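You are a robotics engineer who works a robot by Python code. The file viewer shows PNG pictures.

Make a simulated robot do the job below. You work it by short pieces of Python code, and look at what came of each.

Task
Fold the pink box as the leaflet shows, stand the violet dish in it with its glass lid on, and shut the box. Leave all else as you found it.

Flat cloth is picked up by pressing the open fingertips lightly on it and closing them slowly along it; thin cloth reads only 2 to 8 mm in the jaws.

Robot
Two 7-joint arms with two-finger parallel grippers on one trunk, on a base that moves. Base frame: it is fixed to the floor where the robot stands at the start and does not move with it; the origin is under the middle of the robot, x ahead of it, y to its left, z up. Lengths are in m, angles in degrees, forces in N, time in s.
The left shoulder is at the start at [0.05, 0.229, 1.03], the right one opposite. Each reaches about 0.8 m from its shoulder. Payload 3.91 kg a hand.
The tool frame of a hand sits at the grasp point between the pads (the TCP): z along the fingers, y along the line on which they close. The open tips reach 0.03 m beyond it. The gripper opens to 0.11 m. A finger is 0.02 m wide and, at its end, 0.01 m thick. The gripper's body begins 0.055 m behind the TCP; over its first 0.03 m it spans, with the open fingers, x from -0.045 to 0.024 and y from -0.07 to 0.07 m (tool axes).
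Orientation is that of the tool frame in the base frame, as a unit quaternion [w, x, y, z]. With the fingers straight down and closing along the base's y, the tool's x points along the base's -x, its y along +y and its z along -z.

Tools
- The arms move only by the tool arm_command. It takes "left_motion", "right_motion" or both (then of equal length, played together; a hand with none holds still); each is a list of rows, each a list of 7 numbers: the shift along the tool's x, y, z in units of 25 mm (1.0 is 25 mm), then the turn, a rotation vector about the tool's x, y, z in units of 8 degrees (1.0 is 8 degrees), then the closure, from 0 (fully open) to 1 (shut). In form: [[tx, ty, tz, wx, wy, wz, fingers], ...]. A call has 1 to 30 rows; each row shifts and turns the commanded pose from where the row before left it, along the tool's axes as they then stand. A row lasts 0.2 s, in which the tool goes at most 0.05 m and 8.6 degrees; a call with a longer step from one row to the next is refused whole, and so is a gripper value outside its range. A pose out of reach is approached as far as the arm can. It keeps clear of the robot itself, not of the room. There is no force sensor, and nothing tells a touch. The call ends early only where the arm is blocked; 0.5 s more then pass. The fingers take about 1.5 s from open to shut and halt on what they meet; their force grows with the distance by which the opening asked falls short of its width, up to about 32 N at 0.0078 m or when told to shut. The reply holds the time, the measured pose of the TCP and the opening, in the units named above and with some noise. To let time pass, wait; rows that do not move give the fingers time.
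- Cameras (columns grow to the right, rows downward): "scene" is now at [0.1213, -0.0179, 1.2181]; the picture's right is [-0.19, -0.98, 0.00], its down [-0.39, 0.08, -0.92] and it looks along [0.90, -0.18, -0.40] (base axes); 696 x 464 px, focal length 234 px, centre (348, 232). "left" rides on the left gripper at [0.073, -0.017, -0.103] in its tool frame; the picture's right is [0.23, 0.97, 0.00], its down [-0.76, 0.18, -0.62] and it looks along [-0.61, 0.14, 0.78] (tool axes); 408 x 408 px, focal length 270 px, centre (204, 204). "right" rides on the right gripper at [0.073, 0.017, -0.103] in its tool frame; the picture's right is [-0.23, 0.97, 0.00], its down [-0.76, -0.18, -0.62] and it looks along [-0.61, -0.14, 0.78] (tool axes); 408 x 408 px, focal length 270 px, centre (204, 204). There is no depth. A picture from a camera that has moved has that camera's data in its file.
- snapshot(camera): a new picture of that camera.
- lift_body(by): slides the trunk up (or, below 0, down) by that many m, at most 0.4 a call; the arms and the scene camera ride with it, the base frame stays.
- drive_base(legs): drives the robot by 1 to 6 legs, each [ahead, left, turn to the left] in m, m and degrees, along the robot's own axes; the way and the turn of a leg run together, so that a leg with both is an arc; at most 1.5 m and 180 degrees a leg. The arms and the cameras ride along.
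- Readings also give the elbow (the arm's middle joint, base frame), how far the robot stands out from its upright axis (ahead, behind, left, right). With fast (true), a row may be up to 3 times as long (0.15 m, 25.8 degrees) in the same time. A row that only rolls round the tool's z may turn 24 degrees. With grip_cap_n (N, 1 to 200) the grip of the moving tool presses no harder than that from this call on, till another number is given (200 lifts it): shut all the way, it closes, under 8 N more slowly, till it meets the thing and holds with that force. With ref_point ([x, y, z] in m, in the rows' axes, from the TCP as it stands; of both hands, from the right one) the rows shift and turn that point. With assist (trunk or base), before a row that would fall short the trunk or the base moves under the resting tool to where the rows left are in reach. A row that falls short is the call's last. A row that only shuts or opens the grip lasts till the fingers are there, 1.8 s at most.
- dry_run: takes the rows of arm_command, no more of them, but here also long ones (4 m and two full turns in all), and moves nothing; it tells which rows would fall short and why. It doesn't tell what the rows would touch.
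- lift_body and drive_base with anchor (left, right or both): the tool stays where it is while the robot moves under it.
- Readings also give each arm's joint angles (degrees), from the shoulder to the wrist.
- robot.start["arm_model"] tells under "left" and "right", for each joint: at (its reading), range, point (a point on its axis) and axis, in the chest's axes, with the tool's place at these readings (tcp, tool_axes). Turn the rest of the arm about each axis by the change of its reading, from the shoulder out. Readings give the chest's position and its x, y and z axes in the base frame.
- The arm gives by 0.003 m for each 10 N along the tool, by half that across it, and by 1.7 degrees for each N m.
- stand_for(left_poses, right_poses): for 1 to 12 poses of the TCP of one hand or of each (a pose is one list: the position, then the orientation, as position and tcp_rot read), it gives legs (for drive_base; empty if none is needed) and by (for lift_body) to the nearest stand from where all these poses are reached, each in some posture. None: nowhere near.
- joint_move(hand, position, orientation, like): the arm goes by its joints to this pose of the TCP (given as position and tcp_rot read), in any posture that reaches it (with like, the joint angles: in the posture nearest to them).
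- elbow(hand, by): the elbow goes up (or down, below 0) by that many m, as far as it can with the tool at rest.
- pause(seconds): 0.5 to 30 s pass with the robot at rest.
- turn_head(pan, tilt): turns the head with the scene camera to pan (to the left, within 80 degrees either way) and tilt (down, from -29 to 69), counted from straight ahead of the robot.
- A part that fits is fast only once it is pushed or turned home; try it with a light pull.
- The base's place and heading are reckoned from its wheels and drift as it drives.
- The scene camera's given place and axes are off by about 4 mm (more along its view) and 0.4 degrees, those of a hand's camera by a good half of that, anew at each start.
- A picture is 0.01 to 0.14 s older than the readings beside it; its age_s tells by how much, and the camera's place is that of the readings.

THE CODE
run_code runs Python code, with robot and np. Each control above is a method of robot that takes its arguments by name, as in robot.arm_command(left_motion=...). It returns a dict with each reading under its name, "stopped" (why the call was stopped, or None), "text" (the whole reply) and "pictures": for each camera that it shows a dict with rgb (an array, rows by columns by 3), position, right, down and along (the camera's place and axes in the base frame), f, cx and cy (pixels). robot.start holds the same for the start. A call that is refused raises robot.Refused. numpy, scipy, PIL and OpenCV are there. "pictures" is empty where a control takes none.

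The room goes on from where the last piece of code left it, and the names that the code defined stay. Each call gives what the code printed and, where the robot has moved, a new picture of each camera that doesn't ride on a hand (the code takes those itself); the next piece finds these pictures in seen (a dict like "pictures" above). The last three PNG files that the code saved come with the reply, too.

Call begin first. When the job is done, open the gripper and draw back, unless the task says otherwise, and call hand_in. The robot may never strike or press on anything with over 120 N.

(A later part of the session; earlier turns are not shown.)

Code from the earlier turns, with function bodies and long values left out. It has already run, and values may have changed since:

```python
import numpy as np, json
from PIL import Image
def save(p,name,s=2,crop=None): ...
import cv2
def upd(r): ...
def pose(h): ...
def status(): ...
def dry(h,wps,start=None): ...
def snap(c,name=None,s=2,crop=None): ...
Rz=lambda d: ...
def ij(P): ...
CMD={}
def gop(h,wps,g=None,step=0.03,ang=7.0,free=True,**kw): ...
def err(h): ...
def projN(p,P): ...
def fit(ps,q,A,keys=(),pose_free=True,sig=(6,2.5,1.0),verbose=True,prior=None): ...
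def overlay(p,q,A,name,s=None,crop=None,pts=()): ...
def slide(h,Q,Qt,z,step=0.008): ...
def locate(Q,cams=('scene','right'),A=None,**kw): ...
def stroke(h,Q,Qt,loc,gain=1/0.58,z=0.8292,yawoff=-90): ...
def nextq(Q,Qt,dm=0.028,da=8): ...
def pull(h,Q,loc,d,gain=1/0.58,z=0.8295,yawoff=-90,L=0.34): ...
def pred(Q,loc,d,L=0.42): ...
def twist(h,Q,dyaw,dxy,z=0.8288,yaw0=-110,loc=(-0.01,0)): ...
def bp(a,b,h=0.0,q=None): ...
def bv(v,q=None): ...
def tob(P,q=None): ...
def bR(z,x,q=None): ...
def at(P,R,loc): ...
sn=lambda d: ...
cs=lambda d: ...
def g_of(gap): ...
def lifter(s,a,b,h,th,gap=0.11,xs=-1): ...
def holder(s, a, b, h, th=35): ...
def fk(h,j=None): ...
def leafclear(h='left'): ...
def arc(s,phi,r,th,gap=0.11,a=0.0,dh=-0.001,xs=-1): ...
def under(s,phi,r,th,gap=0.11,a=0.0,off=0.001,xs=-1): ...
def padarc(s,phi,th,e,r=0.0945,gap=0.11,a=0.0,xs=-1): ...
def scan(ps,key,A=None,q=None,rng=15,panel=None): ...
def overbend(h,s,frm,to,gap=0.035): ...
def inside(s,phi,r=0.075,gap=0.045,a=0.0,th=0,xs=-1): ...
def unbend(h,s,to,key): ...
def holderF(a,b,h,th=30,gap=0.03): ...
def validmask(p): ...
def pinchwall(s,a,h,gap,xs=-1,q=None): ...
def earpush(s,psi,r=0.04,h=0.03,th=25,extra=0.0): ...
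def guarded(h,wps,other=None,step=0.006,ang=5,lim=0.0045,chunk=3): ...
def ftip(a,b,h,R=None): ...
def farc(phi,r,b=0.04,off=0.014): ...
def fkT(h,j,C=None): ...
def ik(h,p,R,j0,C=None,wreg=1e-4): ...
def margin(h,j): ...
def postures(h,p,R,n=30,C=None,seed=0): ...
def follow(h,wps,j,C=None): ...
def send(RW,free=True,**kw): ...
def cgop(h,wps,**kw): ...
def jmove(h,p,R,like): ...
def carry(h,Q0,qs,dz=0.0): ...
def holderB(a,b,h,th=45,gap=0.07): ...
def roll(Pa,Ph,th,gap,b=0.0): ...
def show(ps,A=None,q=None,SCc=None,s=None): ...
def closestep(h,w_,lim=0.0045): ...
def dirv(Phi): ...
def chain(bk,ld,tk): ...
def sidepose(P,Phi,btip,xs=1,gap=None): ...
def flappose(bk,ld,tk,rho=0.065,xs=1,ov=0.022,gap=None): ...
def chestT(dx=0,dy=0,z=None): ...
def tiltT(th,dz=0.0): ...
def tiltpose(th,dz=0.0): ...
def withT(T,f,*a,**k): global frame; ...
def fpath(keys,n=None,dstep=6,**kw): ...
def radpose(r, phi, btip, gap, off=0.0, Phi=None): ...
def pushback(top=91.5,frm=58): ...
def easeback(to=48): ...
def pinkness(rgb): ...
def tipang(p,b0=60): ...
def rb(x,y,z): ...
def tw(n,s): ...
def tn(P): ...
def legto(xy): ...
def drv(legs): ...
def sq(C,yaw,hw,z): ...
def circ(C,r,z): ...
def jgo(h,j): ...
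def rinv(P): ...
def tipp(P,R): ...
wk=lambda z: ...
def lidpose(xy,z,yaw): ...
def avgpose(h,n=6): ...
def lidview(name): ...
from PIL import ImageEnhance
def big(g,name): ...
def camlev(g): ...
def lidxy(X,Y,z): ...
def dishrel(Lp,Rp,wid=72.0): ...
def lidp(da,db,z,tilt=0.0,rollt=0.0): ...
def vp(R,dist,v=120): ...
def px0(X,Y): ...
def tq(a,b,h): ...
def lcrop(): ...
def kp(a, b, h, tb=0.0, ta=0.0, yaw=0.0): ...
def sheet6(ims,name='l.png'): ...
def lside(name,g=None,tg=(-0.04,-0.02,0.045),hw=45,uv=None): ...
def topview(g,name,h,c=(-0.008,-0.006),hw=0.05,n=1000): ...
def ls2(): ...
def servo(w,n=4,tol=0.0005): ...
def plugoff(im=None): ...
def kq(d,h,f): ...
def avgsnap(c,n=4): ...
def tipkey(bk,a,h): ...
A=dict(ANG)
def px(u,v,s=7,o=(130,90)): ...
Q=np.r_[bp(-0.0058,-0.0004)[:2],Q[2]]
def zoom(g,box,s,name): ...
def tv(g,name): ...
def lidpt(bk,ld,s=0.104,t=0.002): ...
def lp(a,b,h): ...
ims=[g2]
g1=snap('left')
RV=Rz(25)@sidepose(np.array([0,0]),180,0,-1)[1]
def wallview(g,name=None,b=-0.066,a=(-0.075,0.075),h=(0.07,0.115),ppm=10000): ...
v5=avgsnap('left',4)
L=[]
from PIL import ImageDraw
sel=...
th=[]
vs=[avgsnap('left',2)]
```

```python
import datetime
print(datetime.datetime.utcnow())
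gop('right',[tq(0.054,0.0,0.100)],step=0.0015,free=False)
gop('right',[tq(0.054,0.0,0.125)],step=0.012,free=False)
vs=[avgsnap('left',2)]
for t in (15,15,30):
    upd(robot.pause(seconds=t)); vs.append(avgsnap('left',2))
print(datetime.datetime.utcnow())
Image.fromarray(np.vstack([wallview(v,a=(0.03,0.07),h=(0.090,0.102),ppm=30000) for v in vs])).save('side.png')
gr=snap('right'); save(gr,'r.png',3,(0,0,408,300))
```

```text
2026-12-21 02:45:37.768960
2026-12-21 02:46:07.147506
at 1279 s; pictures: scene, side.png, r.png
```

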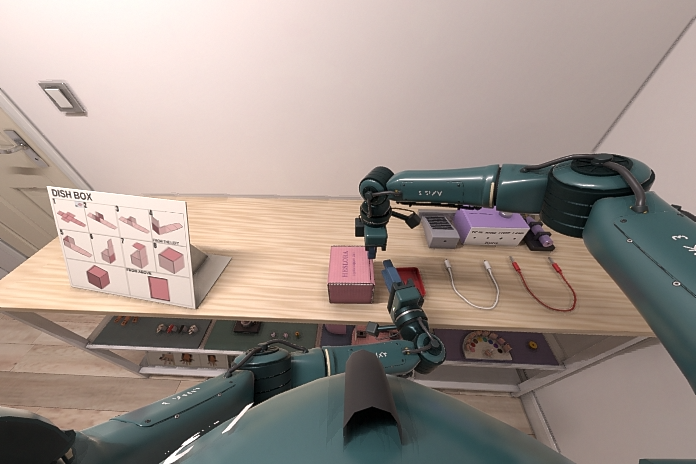

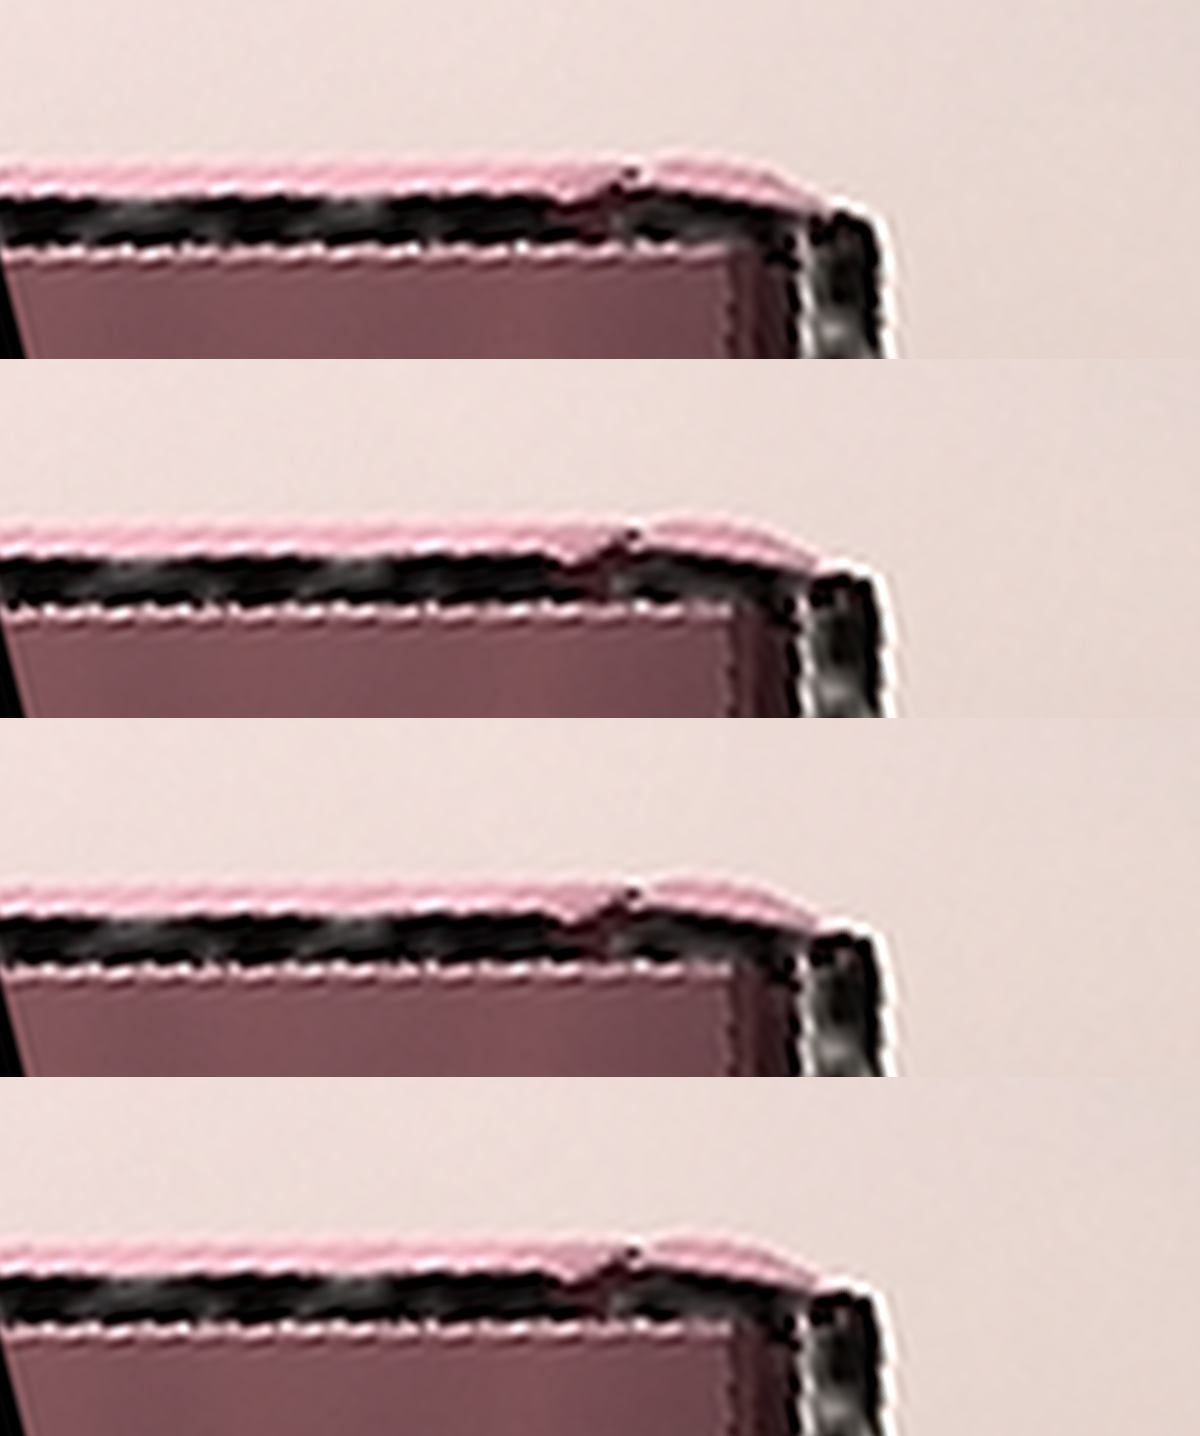

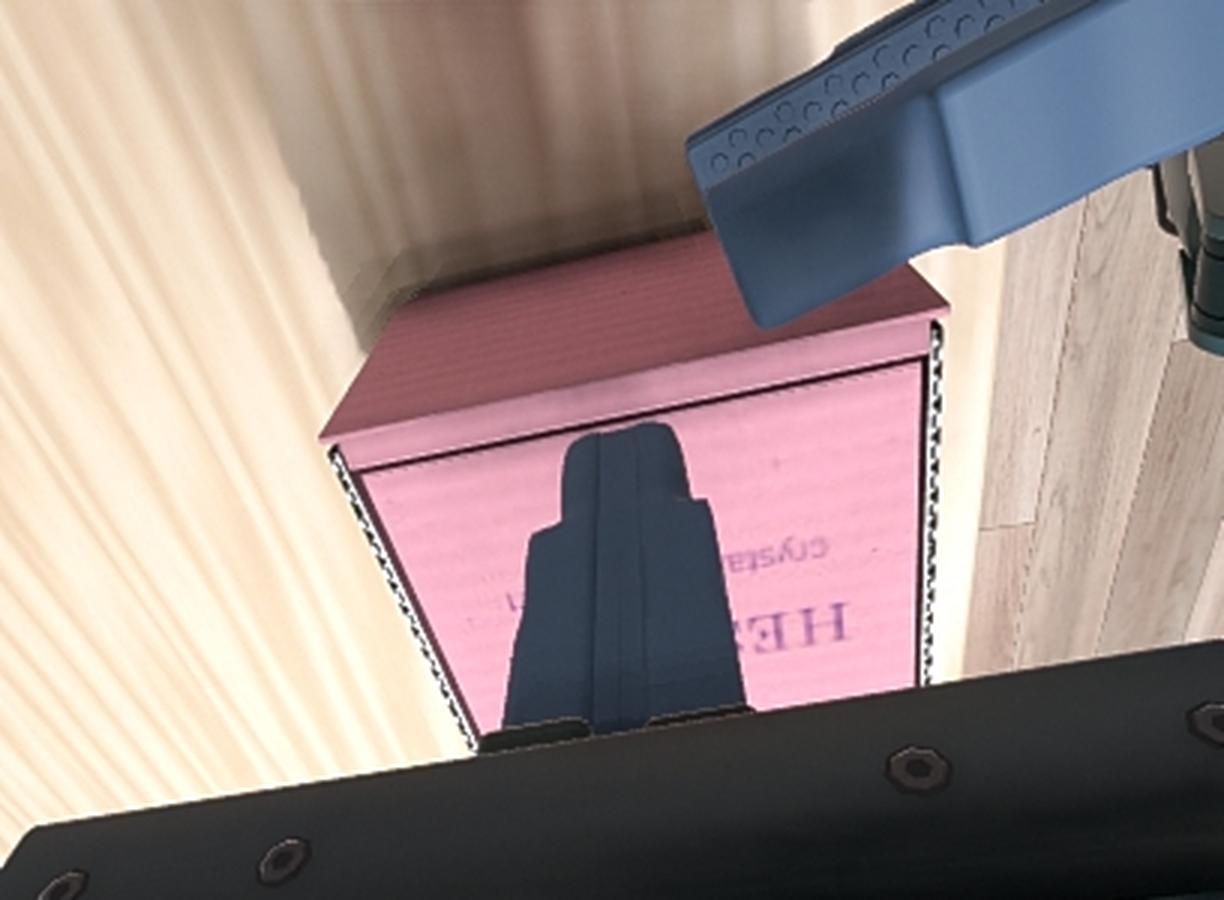

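```python
im=Image.open('a.png').crop((130,540,700,760)); im=ImageEnhance.Contrast(im.resize((1710,660),Image.LANCZOS)).enhance(1.5); im.save('l.png')
im=Image.open('c.png').crop((130,150,780,350)); im=im.resize((1625,500),Image.LANCZOS); im.save('l2.png')
# flat blank views that show the tabs
for k,v in L:
    if k.startswith('HV') : print(k,v['cam'],np.round(v['position'],3))
th=[]
for k,v in L:
    if k.startswith('HV') or k in('H1',) or (k.startswith('VIEWS') and v['cam']!='scene'):
        im=Image.fromarray(v['rgb'].astype(np.uint8)[:290]).resize((225,160)); ImageDraw.Draw(im).text((3,145),k,fill=(255,255,0)); th.append(np.array(im))
while len(th)%7: th.append(th[-1]*0)
Image.fromarray(np.vstack([np.hstack(th[i:i+7]) for i in range(0,len(th),7)])).save('s.png')
```

```text
HV[0] right [ 0.726 -0.229  1.114]
HV[1] right [ 0.79  -0.183  1.093]
HV[2] right [ 0.835 -0.195  1.072]
HV[3] right [ 0.888 -0.142  1.064]
HV[4] right [ 0.884 -0.176  1.124]
HV[5] right [ 0.859 -0.216  1.048]
HV[6] right [ 0.87  -0.243  1.104]
HV[7] right [ 0.876 -0.392  1.041]
HV[8] right [ 0.845 -0.418  0.917]
HV[9] left [ 0.758 -0.238  1.142]
HV[10] left [ 0.834 -0.265  1.116]
HV[11] left [ 0.782 -0.157  1.082]
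HV[12] left [ 0.862 -0.094  1.054]
HV[13] left [ 0.841 -0.008  1.036]
HV[14] left [ 0.872 -0.148  1.112]
HV[15] left [ 0.865 -0.168  1.095]
HV[16] left [ 0.87  -0.144  1.106]
HV[17] left [0.779 0.008 1.232]
at 1279 s; pictures: l.png, l2.png, s.png
```

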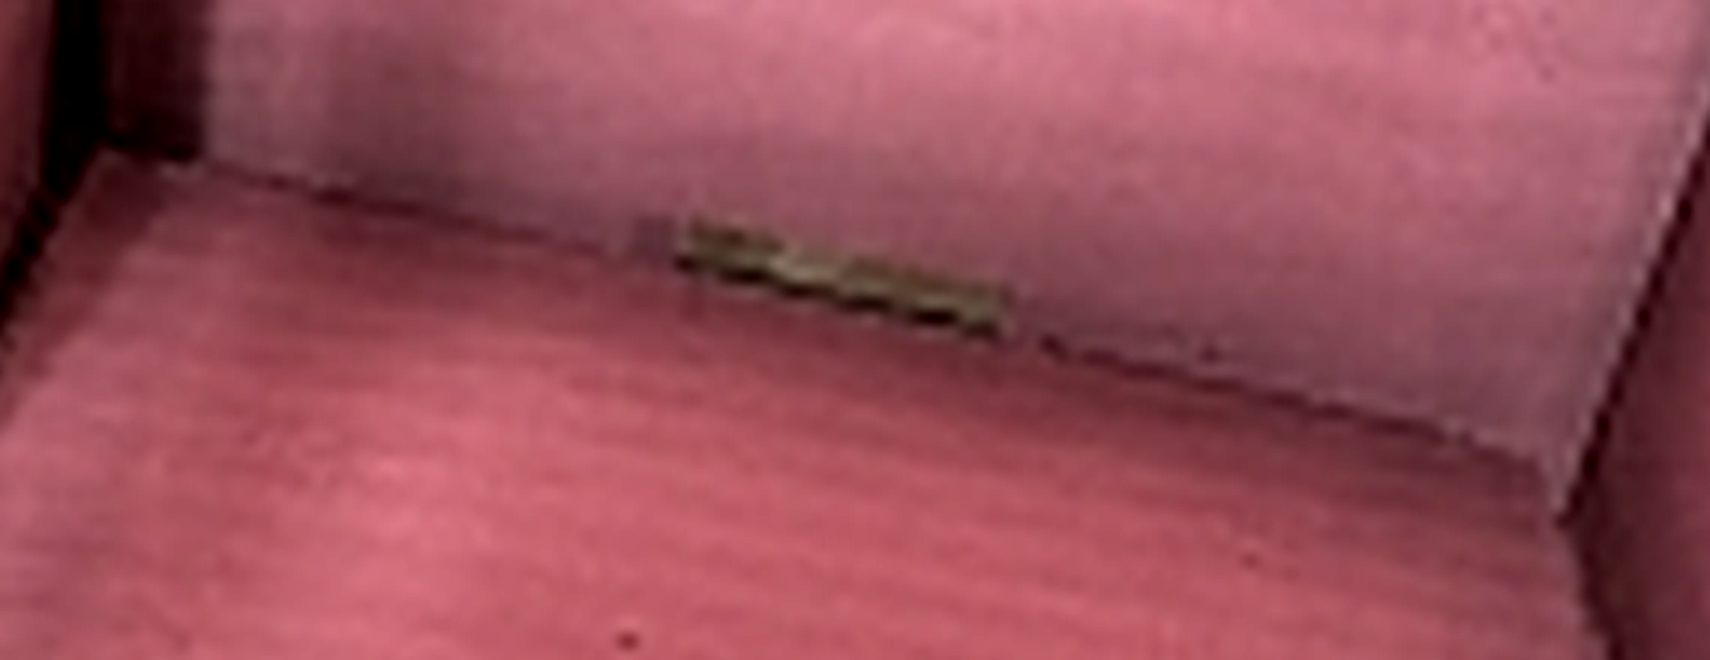

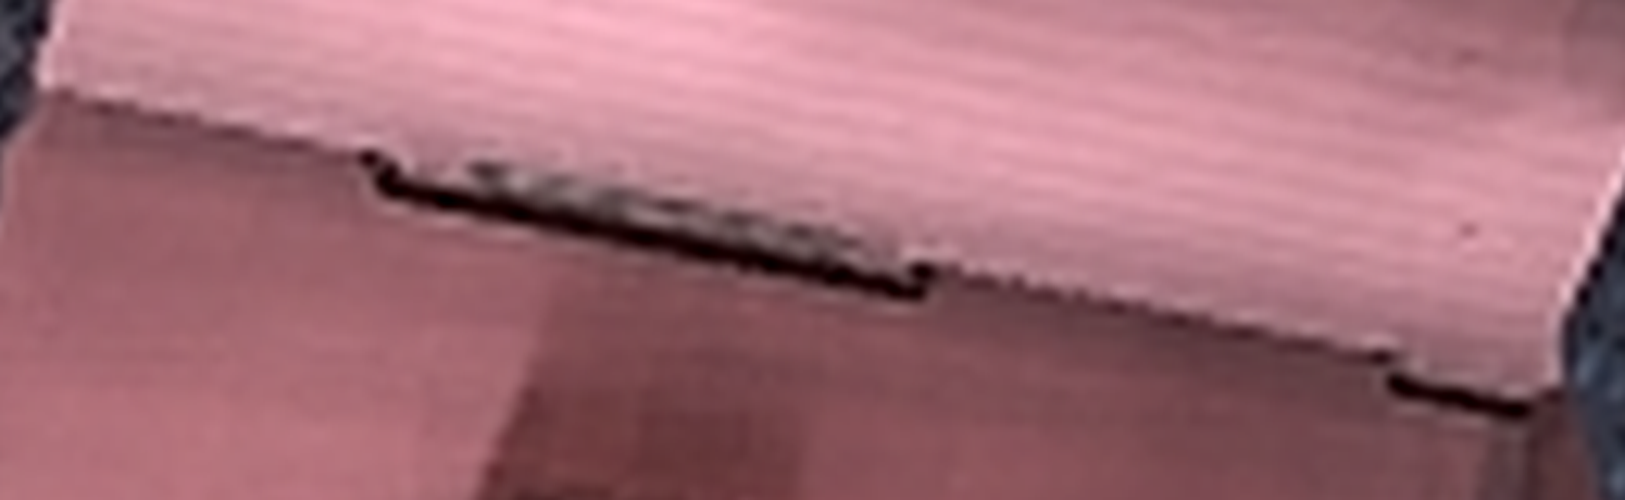

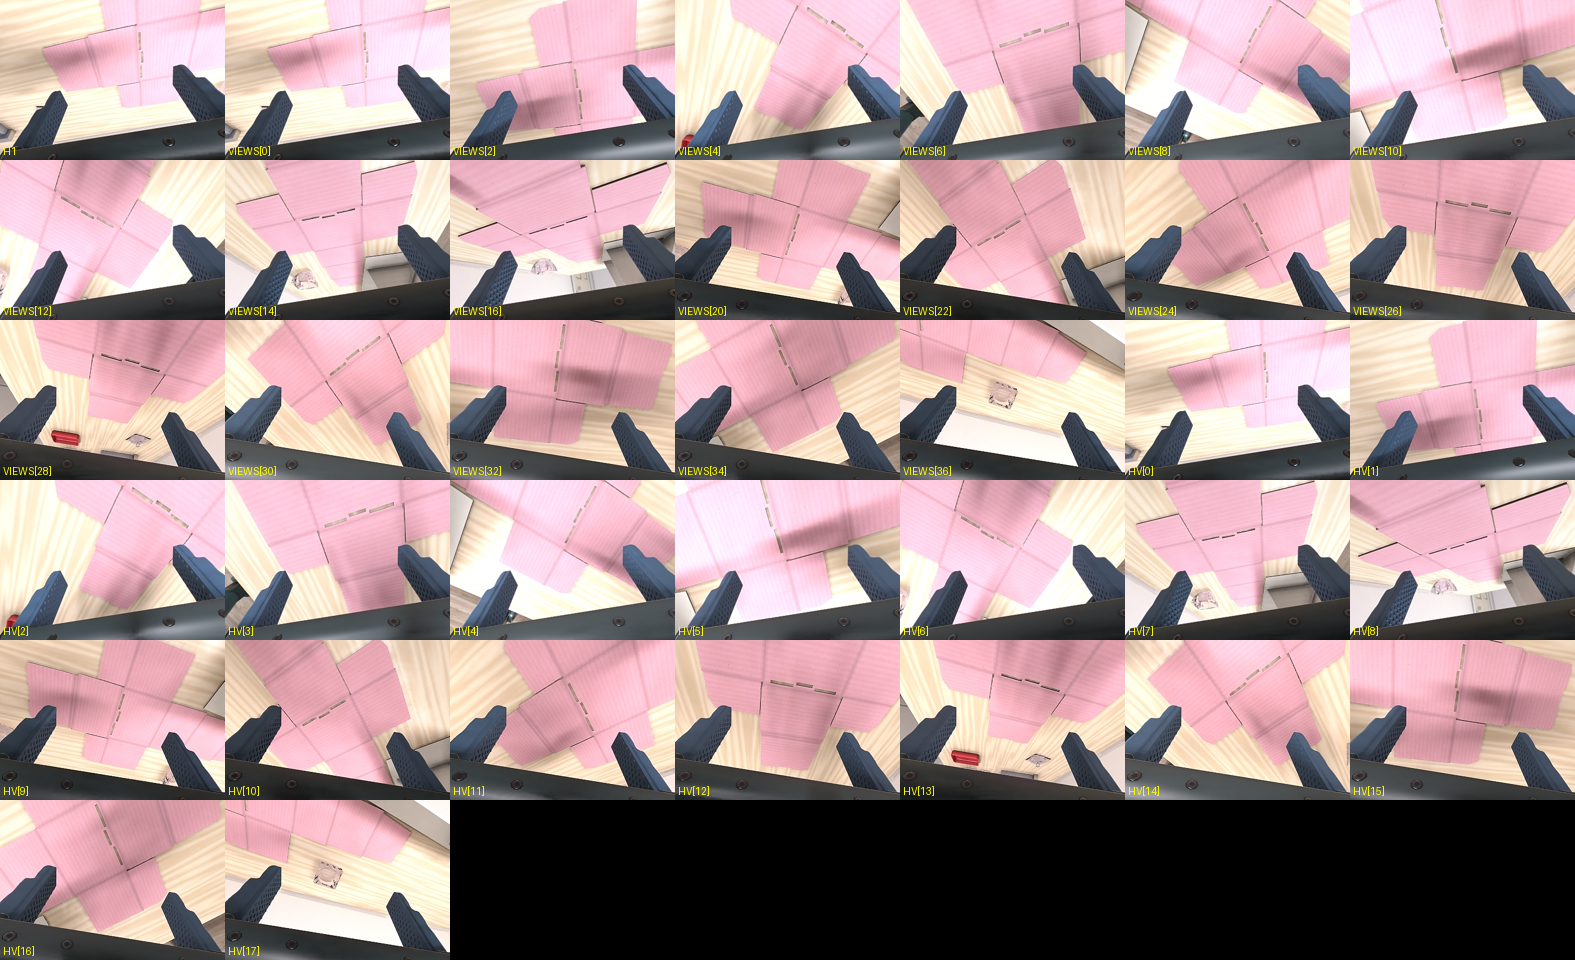

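```python
vs=[vs[-1]]
cgop('right',[tq(0.033,0.0,0.125),tq(0.033,0.0,0.100)],step=0.01)
gop('right',[tq(0.033,0.0,0.0965),tq(0.0335,0.0,0.095),tq(0.0348,0.0,0.0935)],step=0.001,free=False)
print(err('right'),np.round(tob(pose('right')[0])[2]-0.03,4))
vs.append(avgsnap('left',2))
if err('right')[0][2]<2.0:
    gop('right',[tq(0.0348,0.0,0.092)],step=0.001,free=False); print(err('right'))
gop('right',[tq(0.0348,0.0,0.099)],step=0.0015,free=False)
gop('right',[tq(0.0348,0.0,0.125)],step=0.01,free=False)
vs.append(avgsnap('left',2))
Image.fromarray(np.vstack([wallview(v,a=(0.03,0.07),h=(0.090,0.102),ppm=30000) for v in vs])).save('side.png')
gr=snap('right'); save(gr,'r.png',3,(0,0,408,300))
```

```text
(array([-0.4,  0.6,  2.5]), array([ 0., -0., -0.])) 0.096
at 1285 s; pictures: scene, side.png, r.png
```

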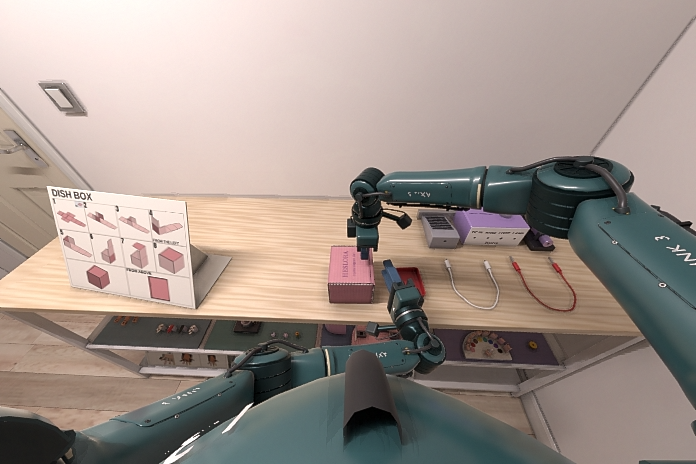

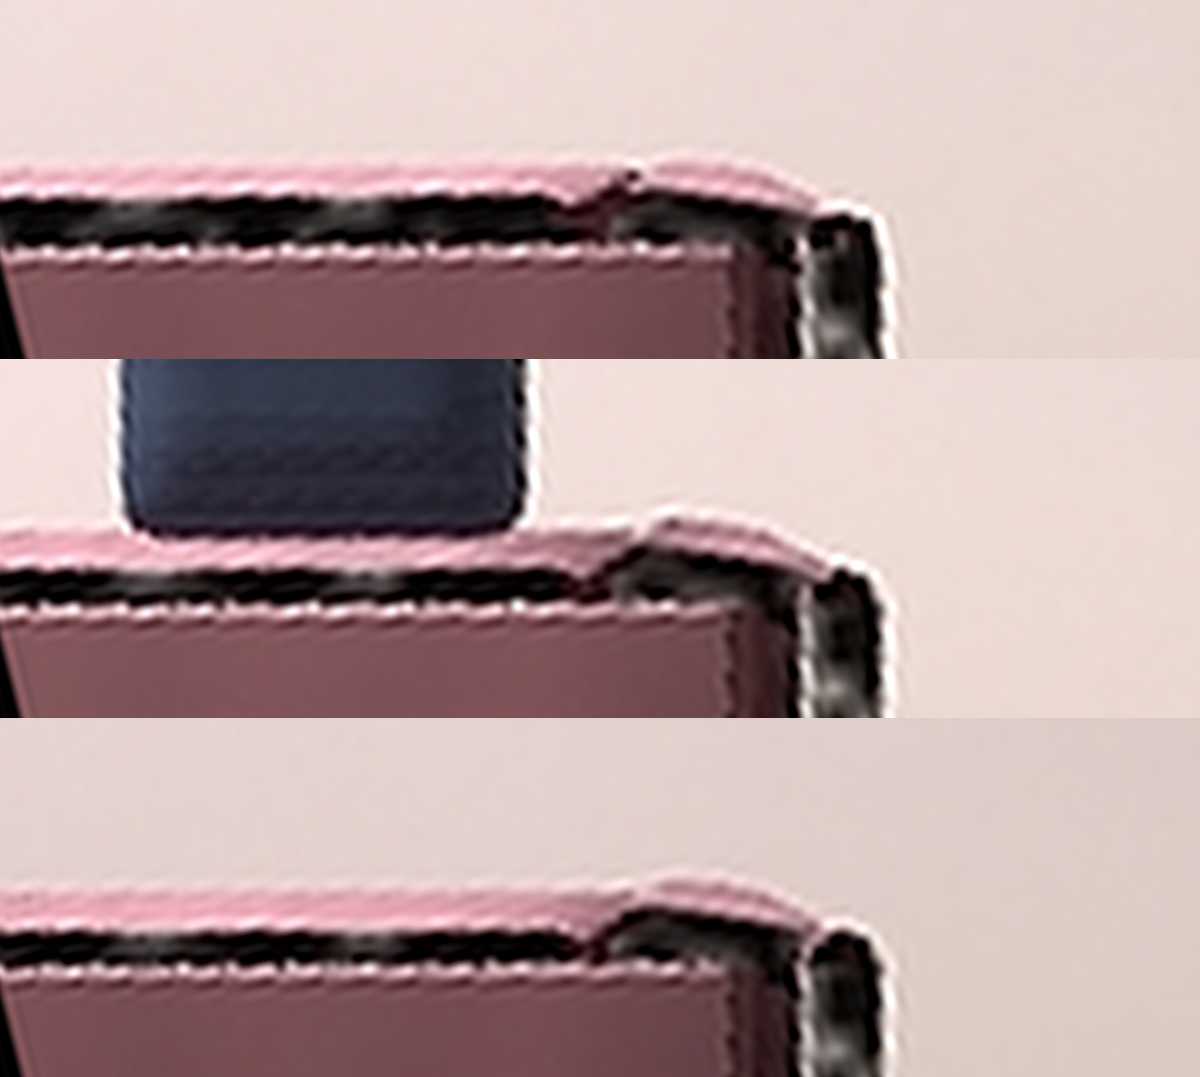

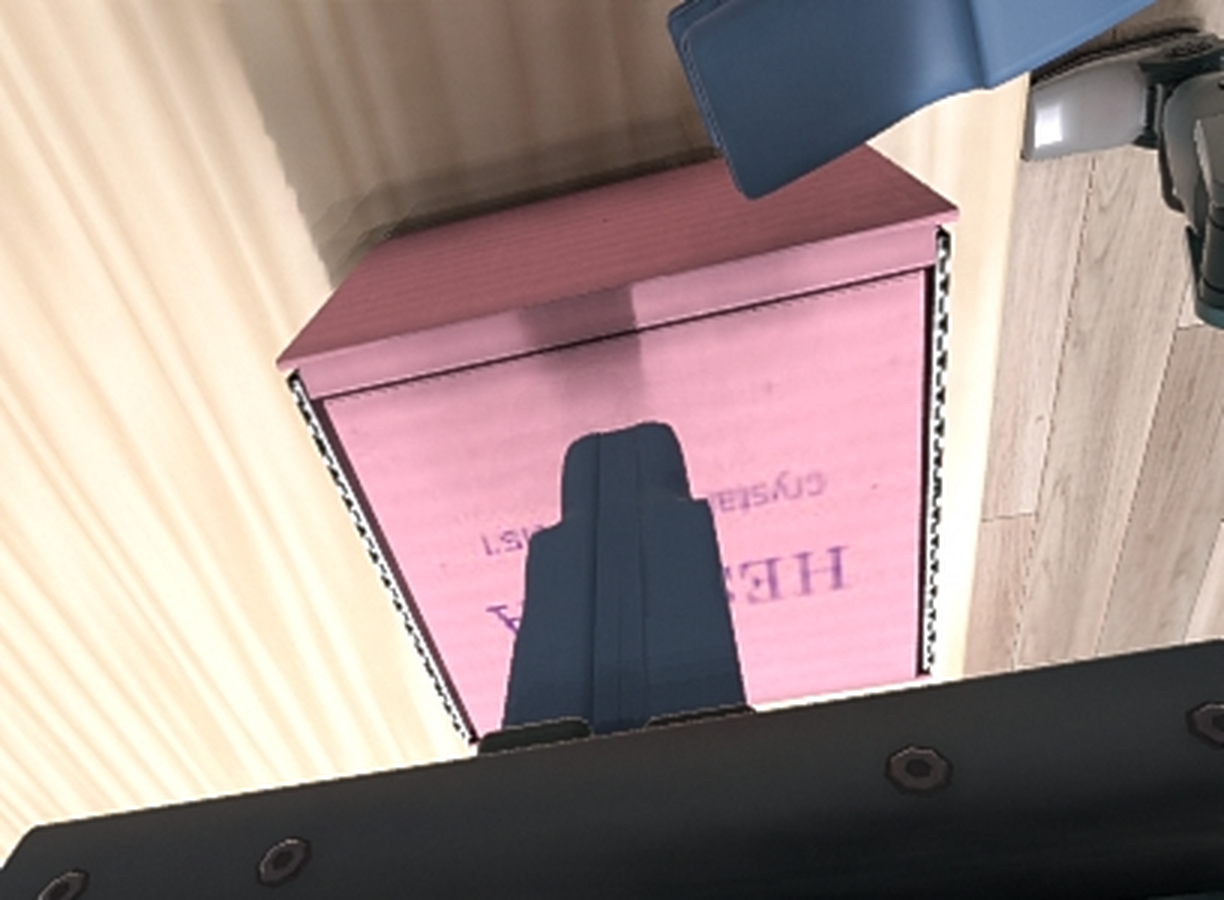

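```python
vs=[vs[-1]]
cgop('right',[tq(0.0345,0.0,0.100)],step=0.01)
gop('right',[tq(0.0345,0.0,0.0965),tq(0.035,0.0,0.095),tq(0.0355,0.0,0.0928)],step=0.001,free=False)
print(err('right'),np.round(tob(pose('right')[0])[2]-0.03,4))
for t in (3,7,20):
    upd(robot.pause(seconds=t)); print(t,err('right'),np.round(tob(pose('right')[0])[2]-0.03,4))
vs.append(avgsnap('left',2))
gop('right',[tq(0.0355,0.0,0.099)],step=0.0015,free=False)
gop('right',[tq(0.0355,0.0,0.125)],step=0.01,free=False)
vs.append(avgsnap('left',2))
Image.fromarray(np.vstack([wallview(v,a=(0.03,0.07),h=(0.090,0.102),ppm=30000) for v in [v5]+vs])).save('side.png')
gr=snap('right'); save(gr,'r.png',3,(0,0,408,300))
```

```text
(array([0.7, 0.1, 3.9]), array([0.1, 0.1, 0.1])) 0.0967
3 (array([ 0.8, -0. ,  3.7]), array([0.1, 0.2, 0.1])) 0.0965
7 (array([ 0.9, -0. ,  3.6]), array([0.1, 0.2, 0.1])) 0.0964
20 (array([ 1.1, -0.1,  3.6]), array([0.1, 0.2, 0.1])) 0.0964
at 1320 s; pictures: scene, side.png, r.png
```

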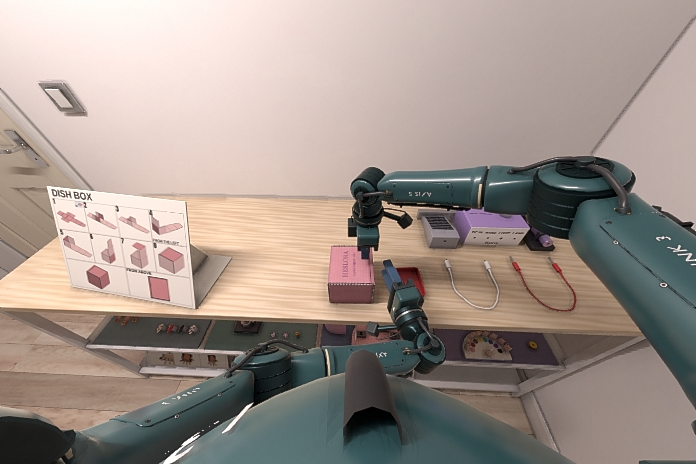

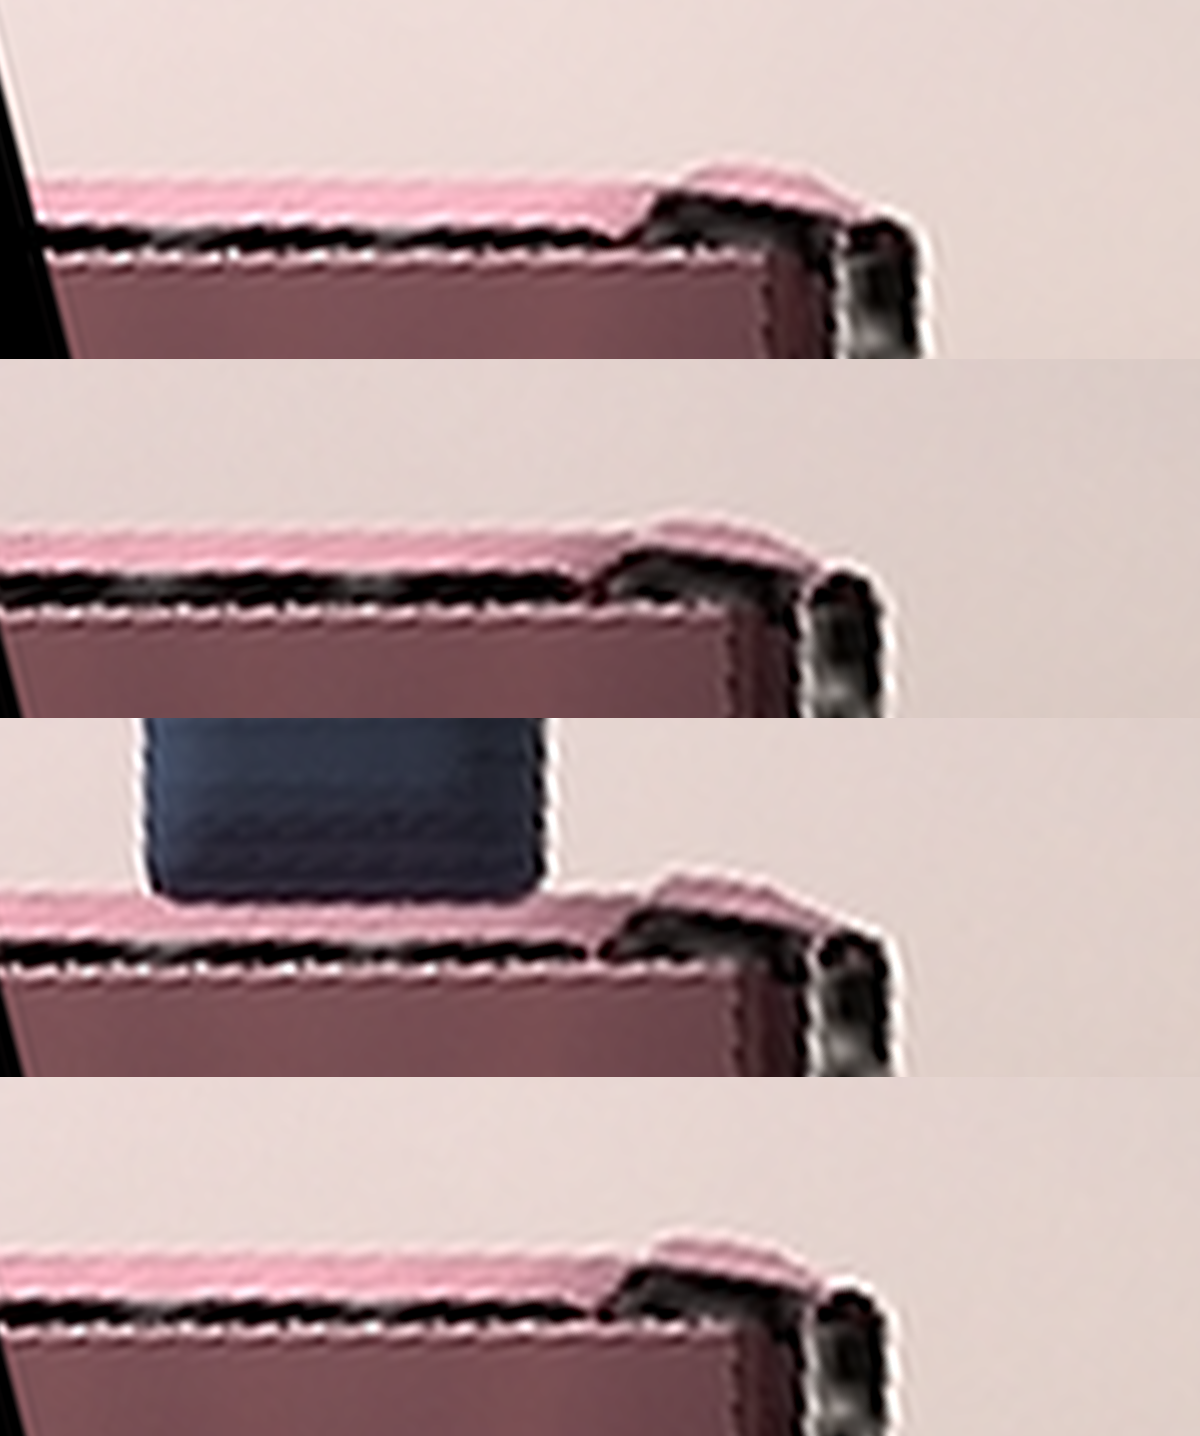

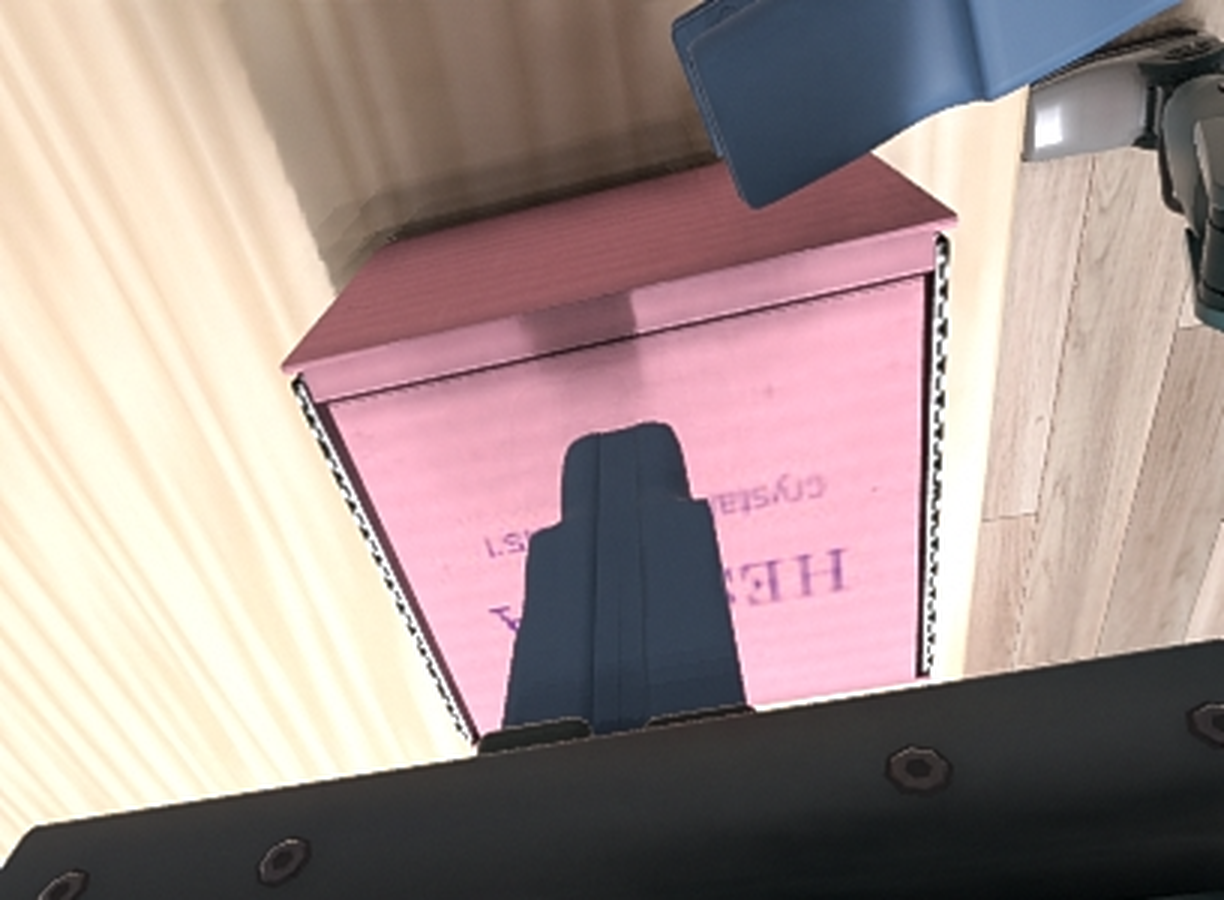

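```python
cgop('right',[tq(0.0355,0.0,0.17)],step=0.015)
p,R=CMD['left']
cgop('left',[(p+bv((0,-0.07,0)),R),(bp(0.045,-0.17,0.125),RV,0.0)],step=0.015)
w=tq(0.0,0.0,0.20); cgop('right',[(w[0],w[1],0.0)],step=0.015)
upd(robot.pause(seconds=10))
f1=avgsnap('right',3); f2=avgsnap('left',3); f3=avgsnap('scene',3)
save(f1,'r.png',3,(0,0,408,300))
wallview(f2,'side.png',a=(-0.075,0.075),h=(-0.01,0.11),ppm=8000)
zoom(f3,(300,215,440,325),9,'s.png')
A.update(back=90,lid=90,tuck=90)
q,A2=fit([f1,f2,f3],Q,A,keys=('back','lid'))
status()
```

```text
fit [  0.7778  -0.3987 -81.4105] {'back': 101.8, 'lid': 98.9}
left [ 0.6133 -0.4691  0.9273] z [ 0.837  0.547 -0.004] y [0.003 0.003 1.   ] gap 0.1097 j [22.9, -5.5, -92.1, 80.8, -64.7, -114.8, 4.7]
right [ 0.7759 -0.4016  1.0296] z [-0.003 -0.003 -1.   ] y [-0.989 -0.148  0.003] gap 0.1099 j [94.5, 7.1, -103.1, 69.9, -81.3, 80.0, 151.7]
base [0.2669, -0.4808, 9.0] chest [0.2646, -0.4826, 1.2495] t 1335.3
at 1335 s; pictures: scene, r.png, side.png, s.png
```

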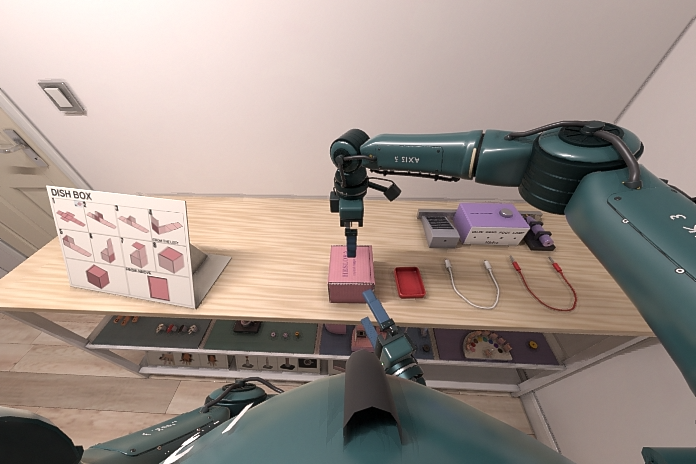

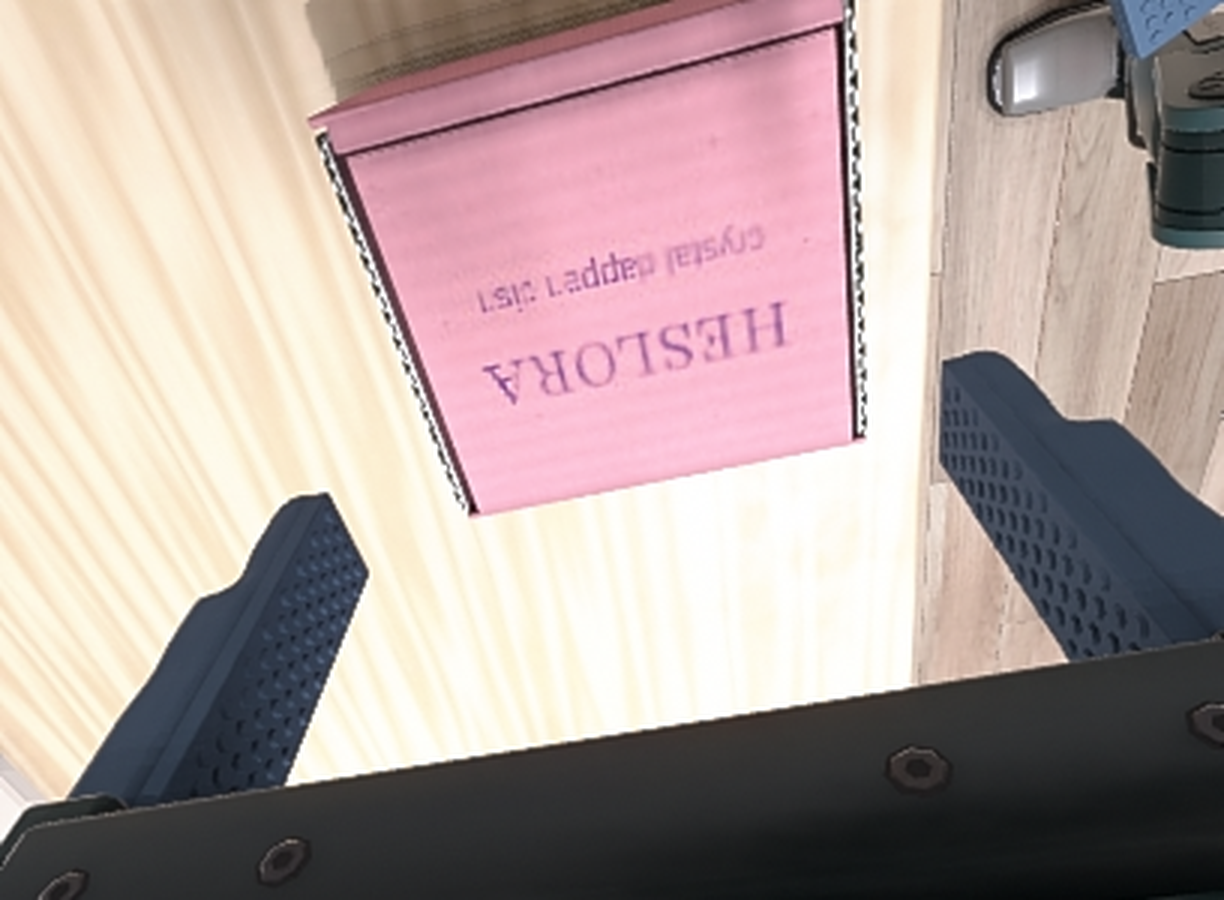

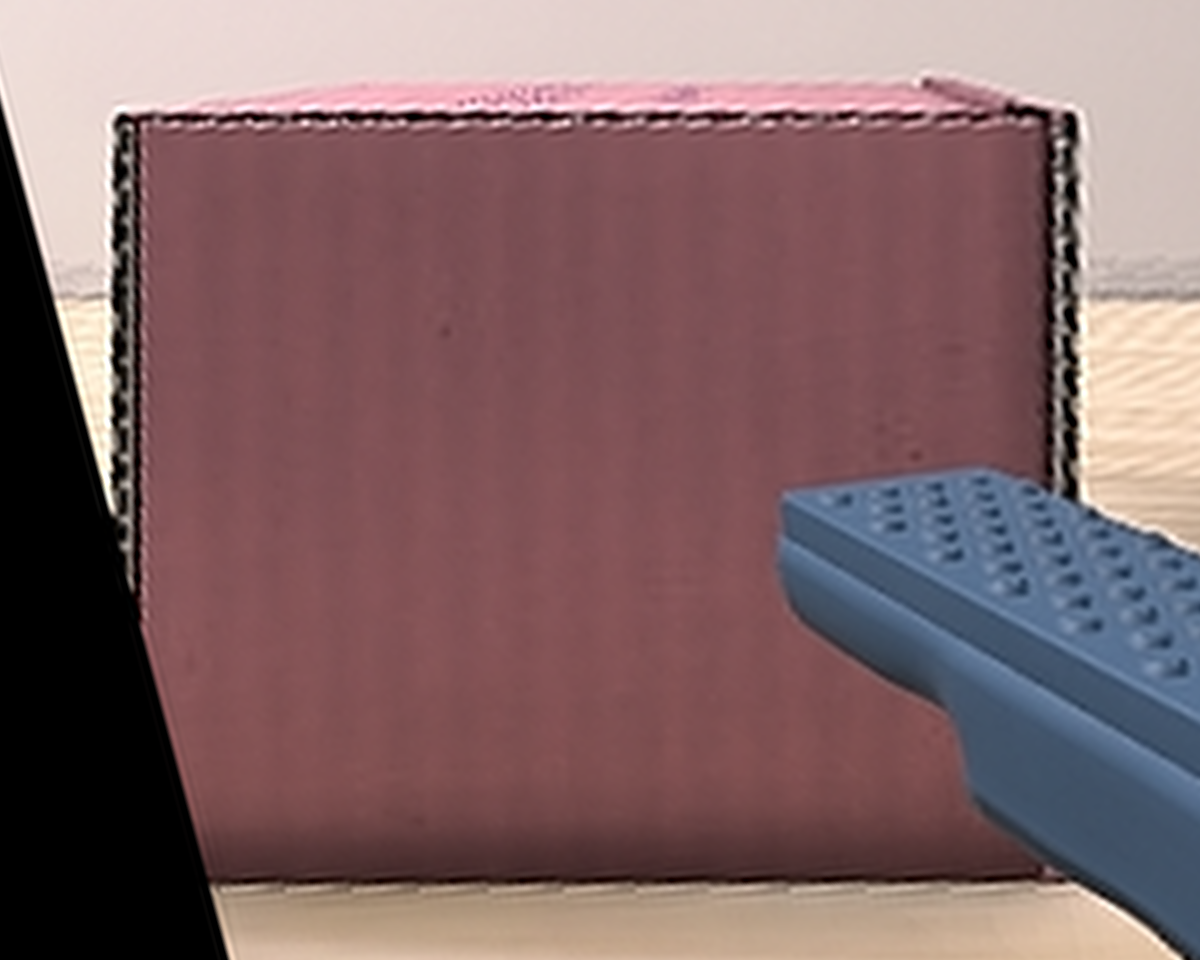

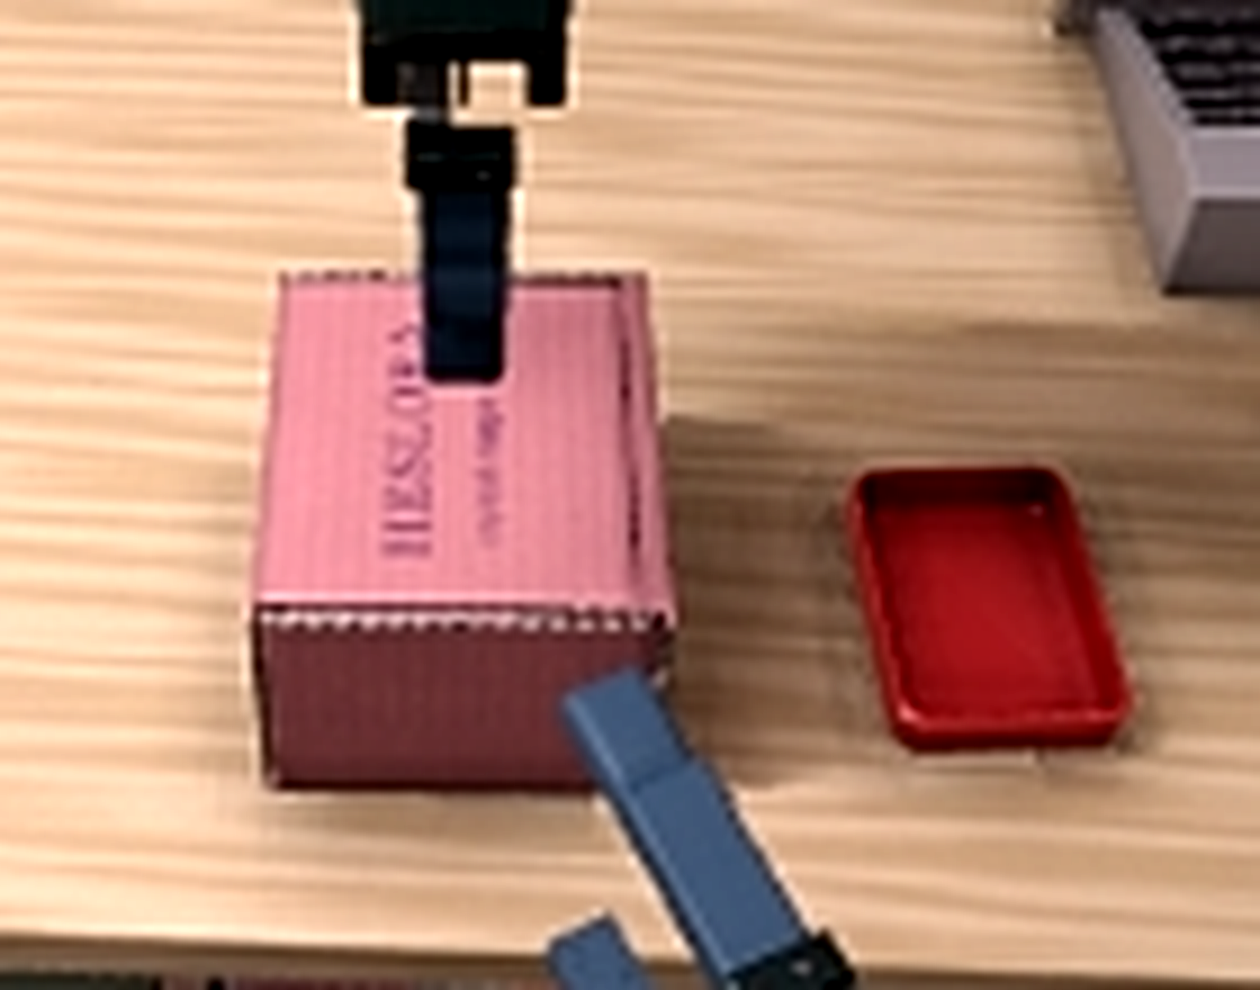

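```python
w=tq(0.10,-0.02,0.28); cgop('right',[(tq(0.02,0,0.26)[0],w[1]),(w[0],w[1],0.0)],step=0.02)
RW_=Rz(-10)@sidepose(np.array([0,0]),200,0,-1)[1]
wl=[(bp(-0.04,-0.19,0.15),sidepose(np.array([0,0]),190,0,-1)[1]),(bp(-0.15,-0.20,0.19),RW_)]
t=dry('left',wl); print(t)
if t.startswith('every'): gop('left',wl,step=0.02)
upd(robot.pause(seconds=20))
f4=avgsnap('scene',3); zoom(f4,(300,215,440,325),9,'s.png')
status(); print(leafclear('left'))
def orth(p,xr=(0.55,1.25),yr=(-1.1,0.45),ppm=900):
    yy,xx=np.meshgrid(np.linspace(yr[1],yr[0],int((yr[1]-yr[0])*ppm)),np.linspace(xr[1],xr[0],int((xr[1]-xr[0])*ppm)))
    P=np.stack([xx,yy,np.full_like(xx,0.80)],-1).reshape(-1,3)
    uv=(projN(p,P)-0.5).reshape(*xx.shape,2).astype(np.float32)
    return cv2.remap(p['rgb'].astype(np.uint8),uv[...,0],uv[...,1],cv2.INTER_CUBIC)
p0=dict(robot.start['pictures']['scene']); p0['cam']='scene'
Image.fromarray(np.vstack([orth(p0),orth(f4)])).save('l.png')
```

```text
left hand would fall short: row 4, 5, 6, 7 (row 4: the arm would meet the robot's body; short by 0.013 m and 4.0 degrees; another posture of the arm reaches the last pose; with assist the robot looks for a place from which the rows are in reach)
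left [ 0.6133 -0.4691  0.9273] z [ 0.837  0.547 -0.004] y [0.003 0.003 1.   ] gap 0.1097 j [22.9, -5.5, -92.1, 80.8, -64.7, -114.8, 4.7]
right [ 0.7683 -0.503   1.1119] z [ 0.    -0.003 -1.   ] y [-0.989 -0.148  0.   ] gap 0.1099 j [103.5, 26.2, -99.8, 87.8, -77.8, 86.9, 150.5]
base [0.2669, -0.4808, 9.0] chest [0.2646, -0.4826, 1.2495] t 1357.5
0.402
at 1357 s; pictures: scene, s.png, l.png
```

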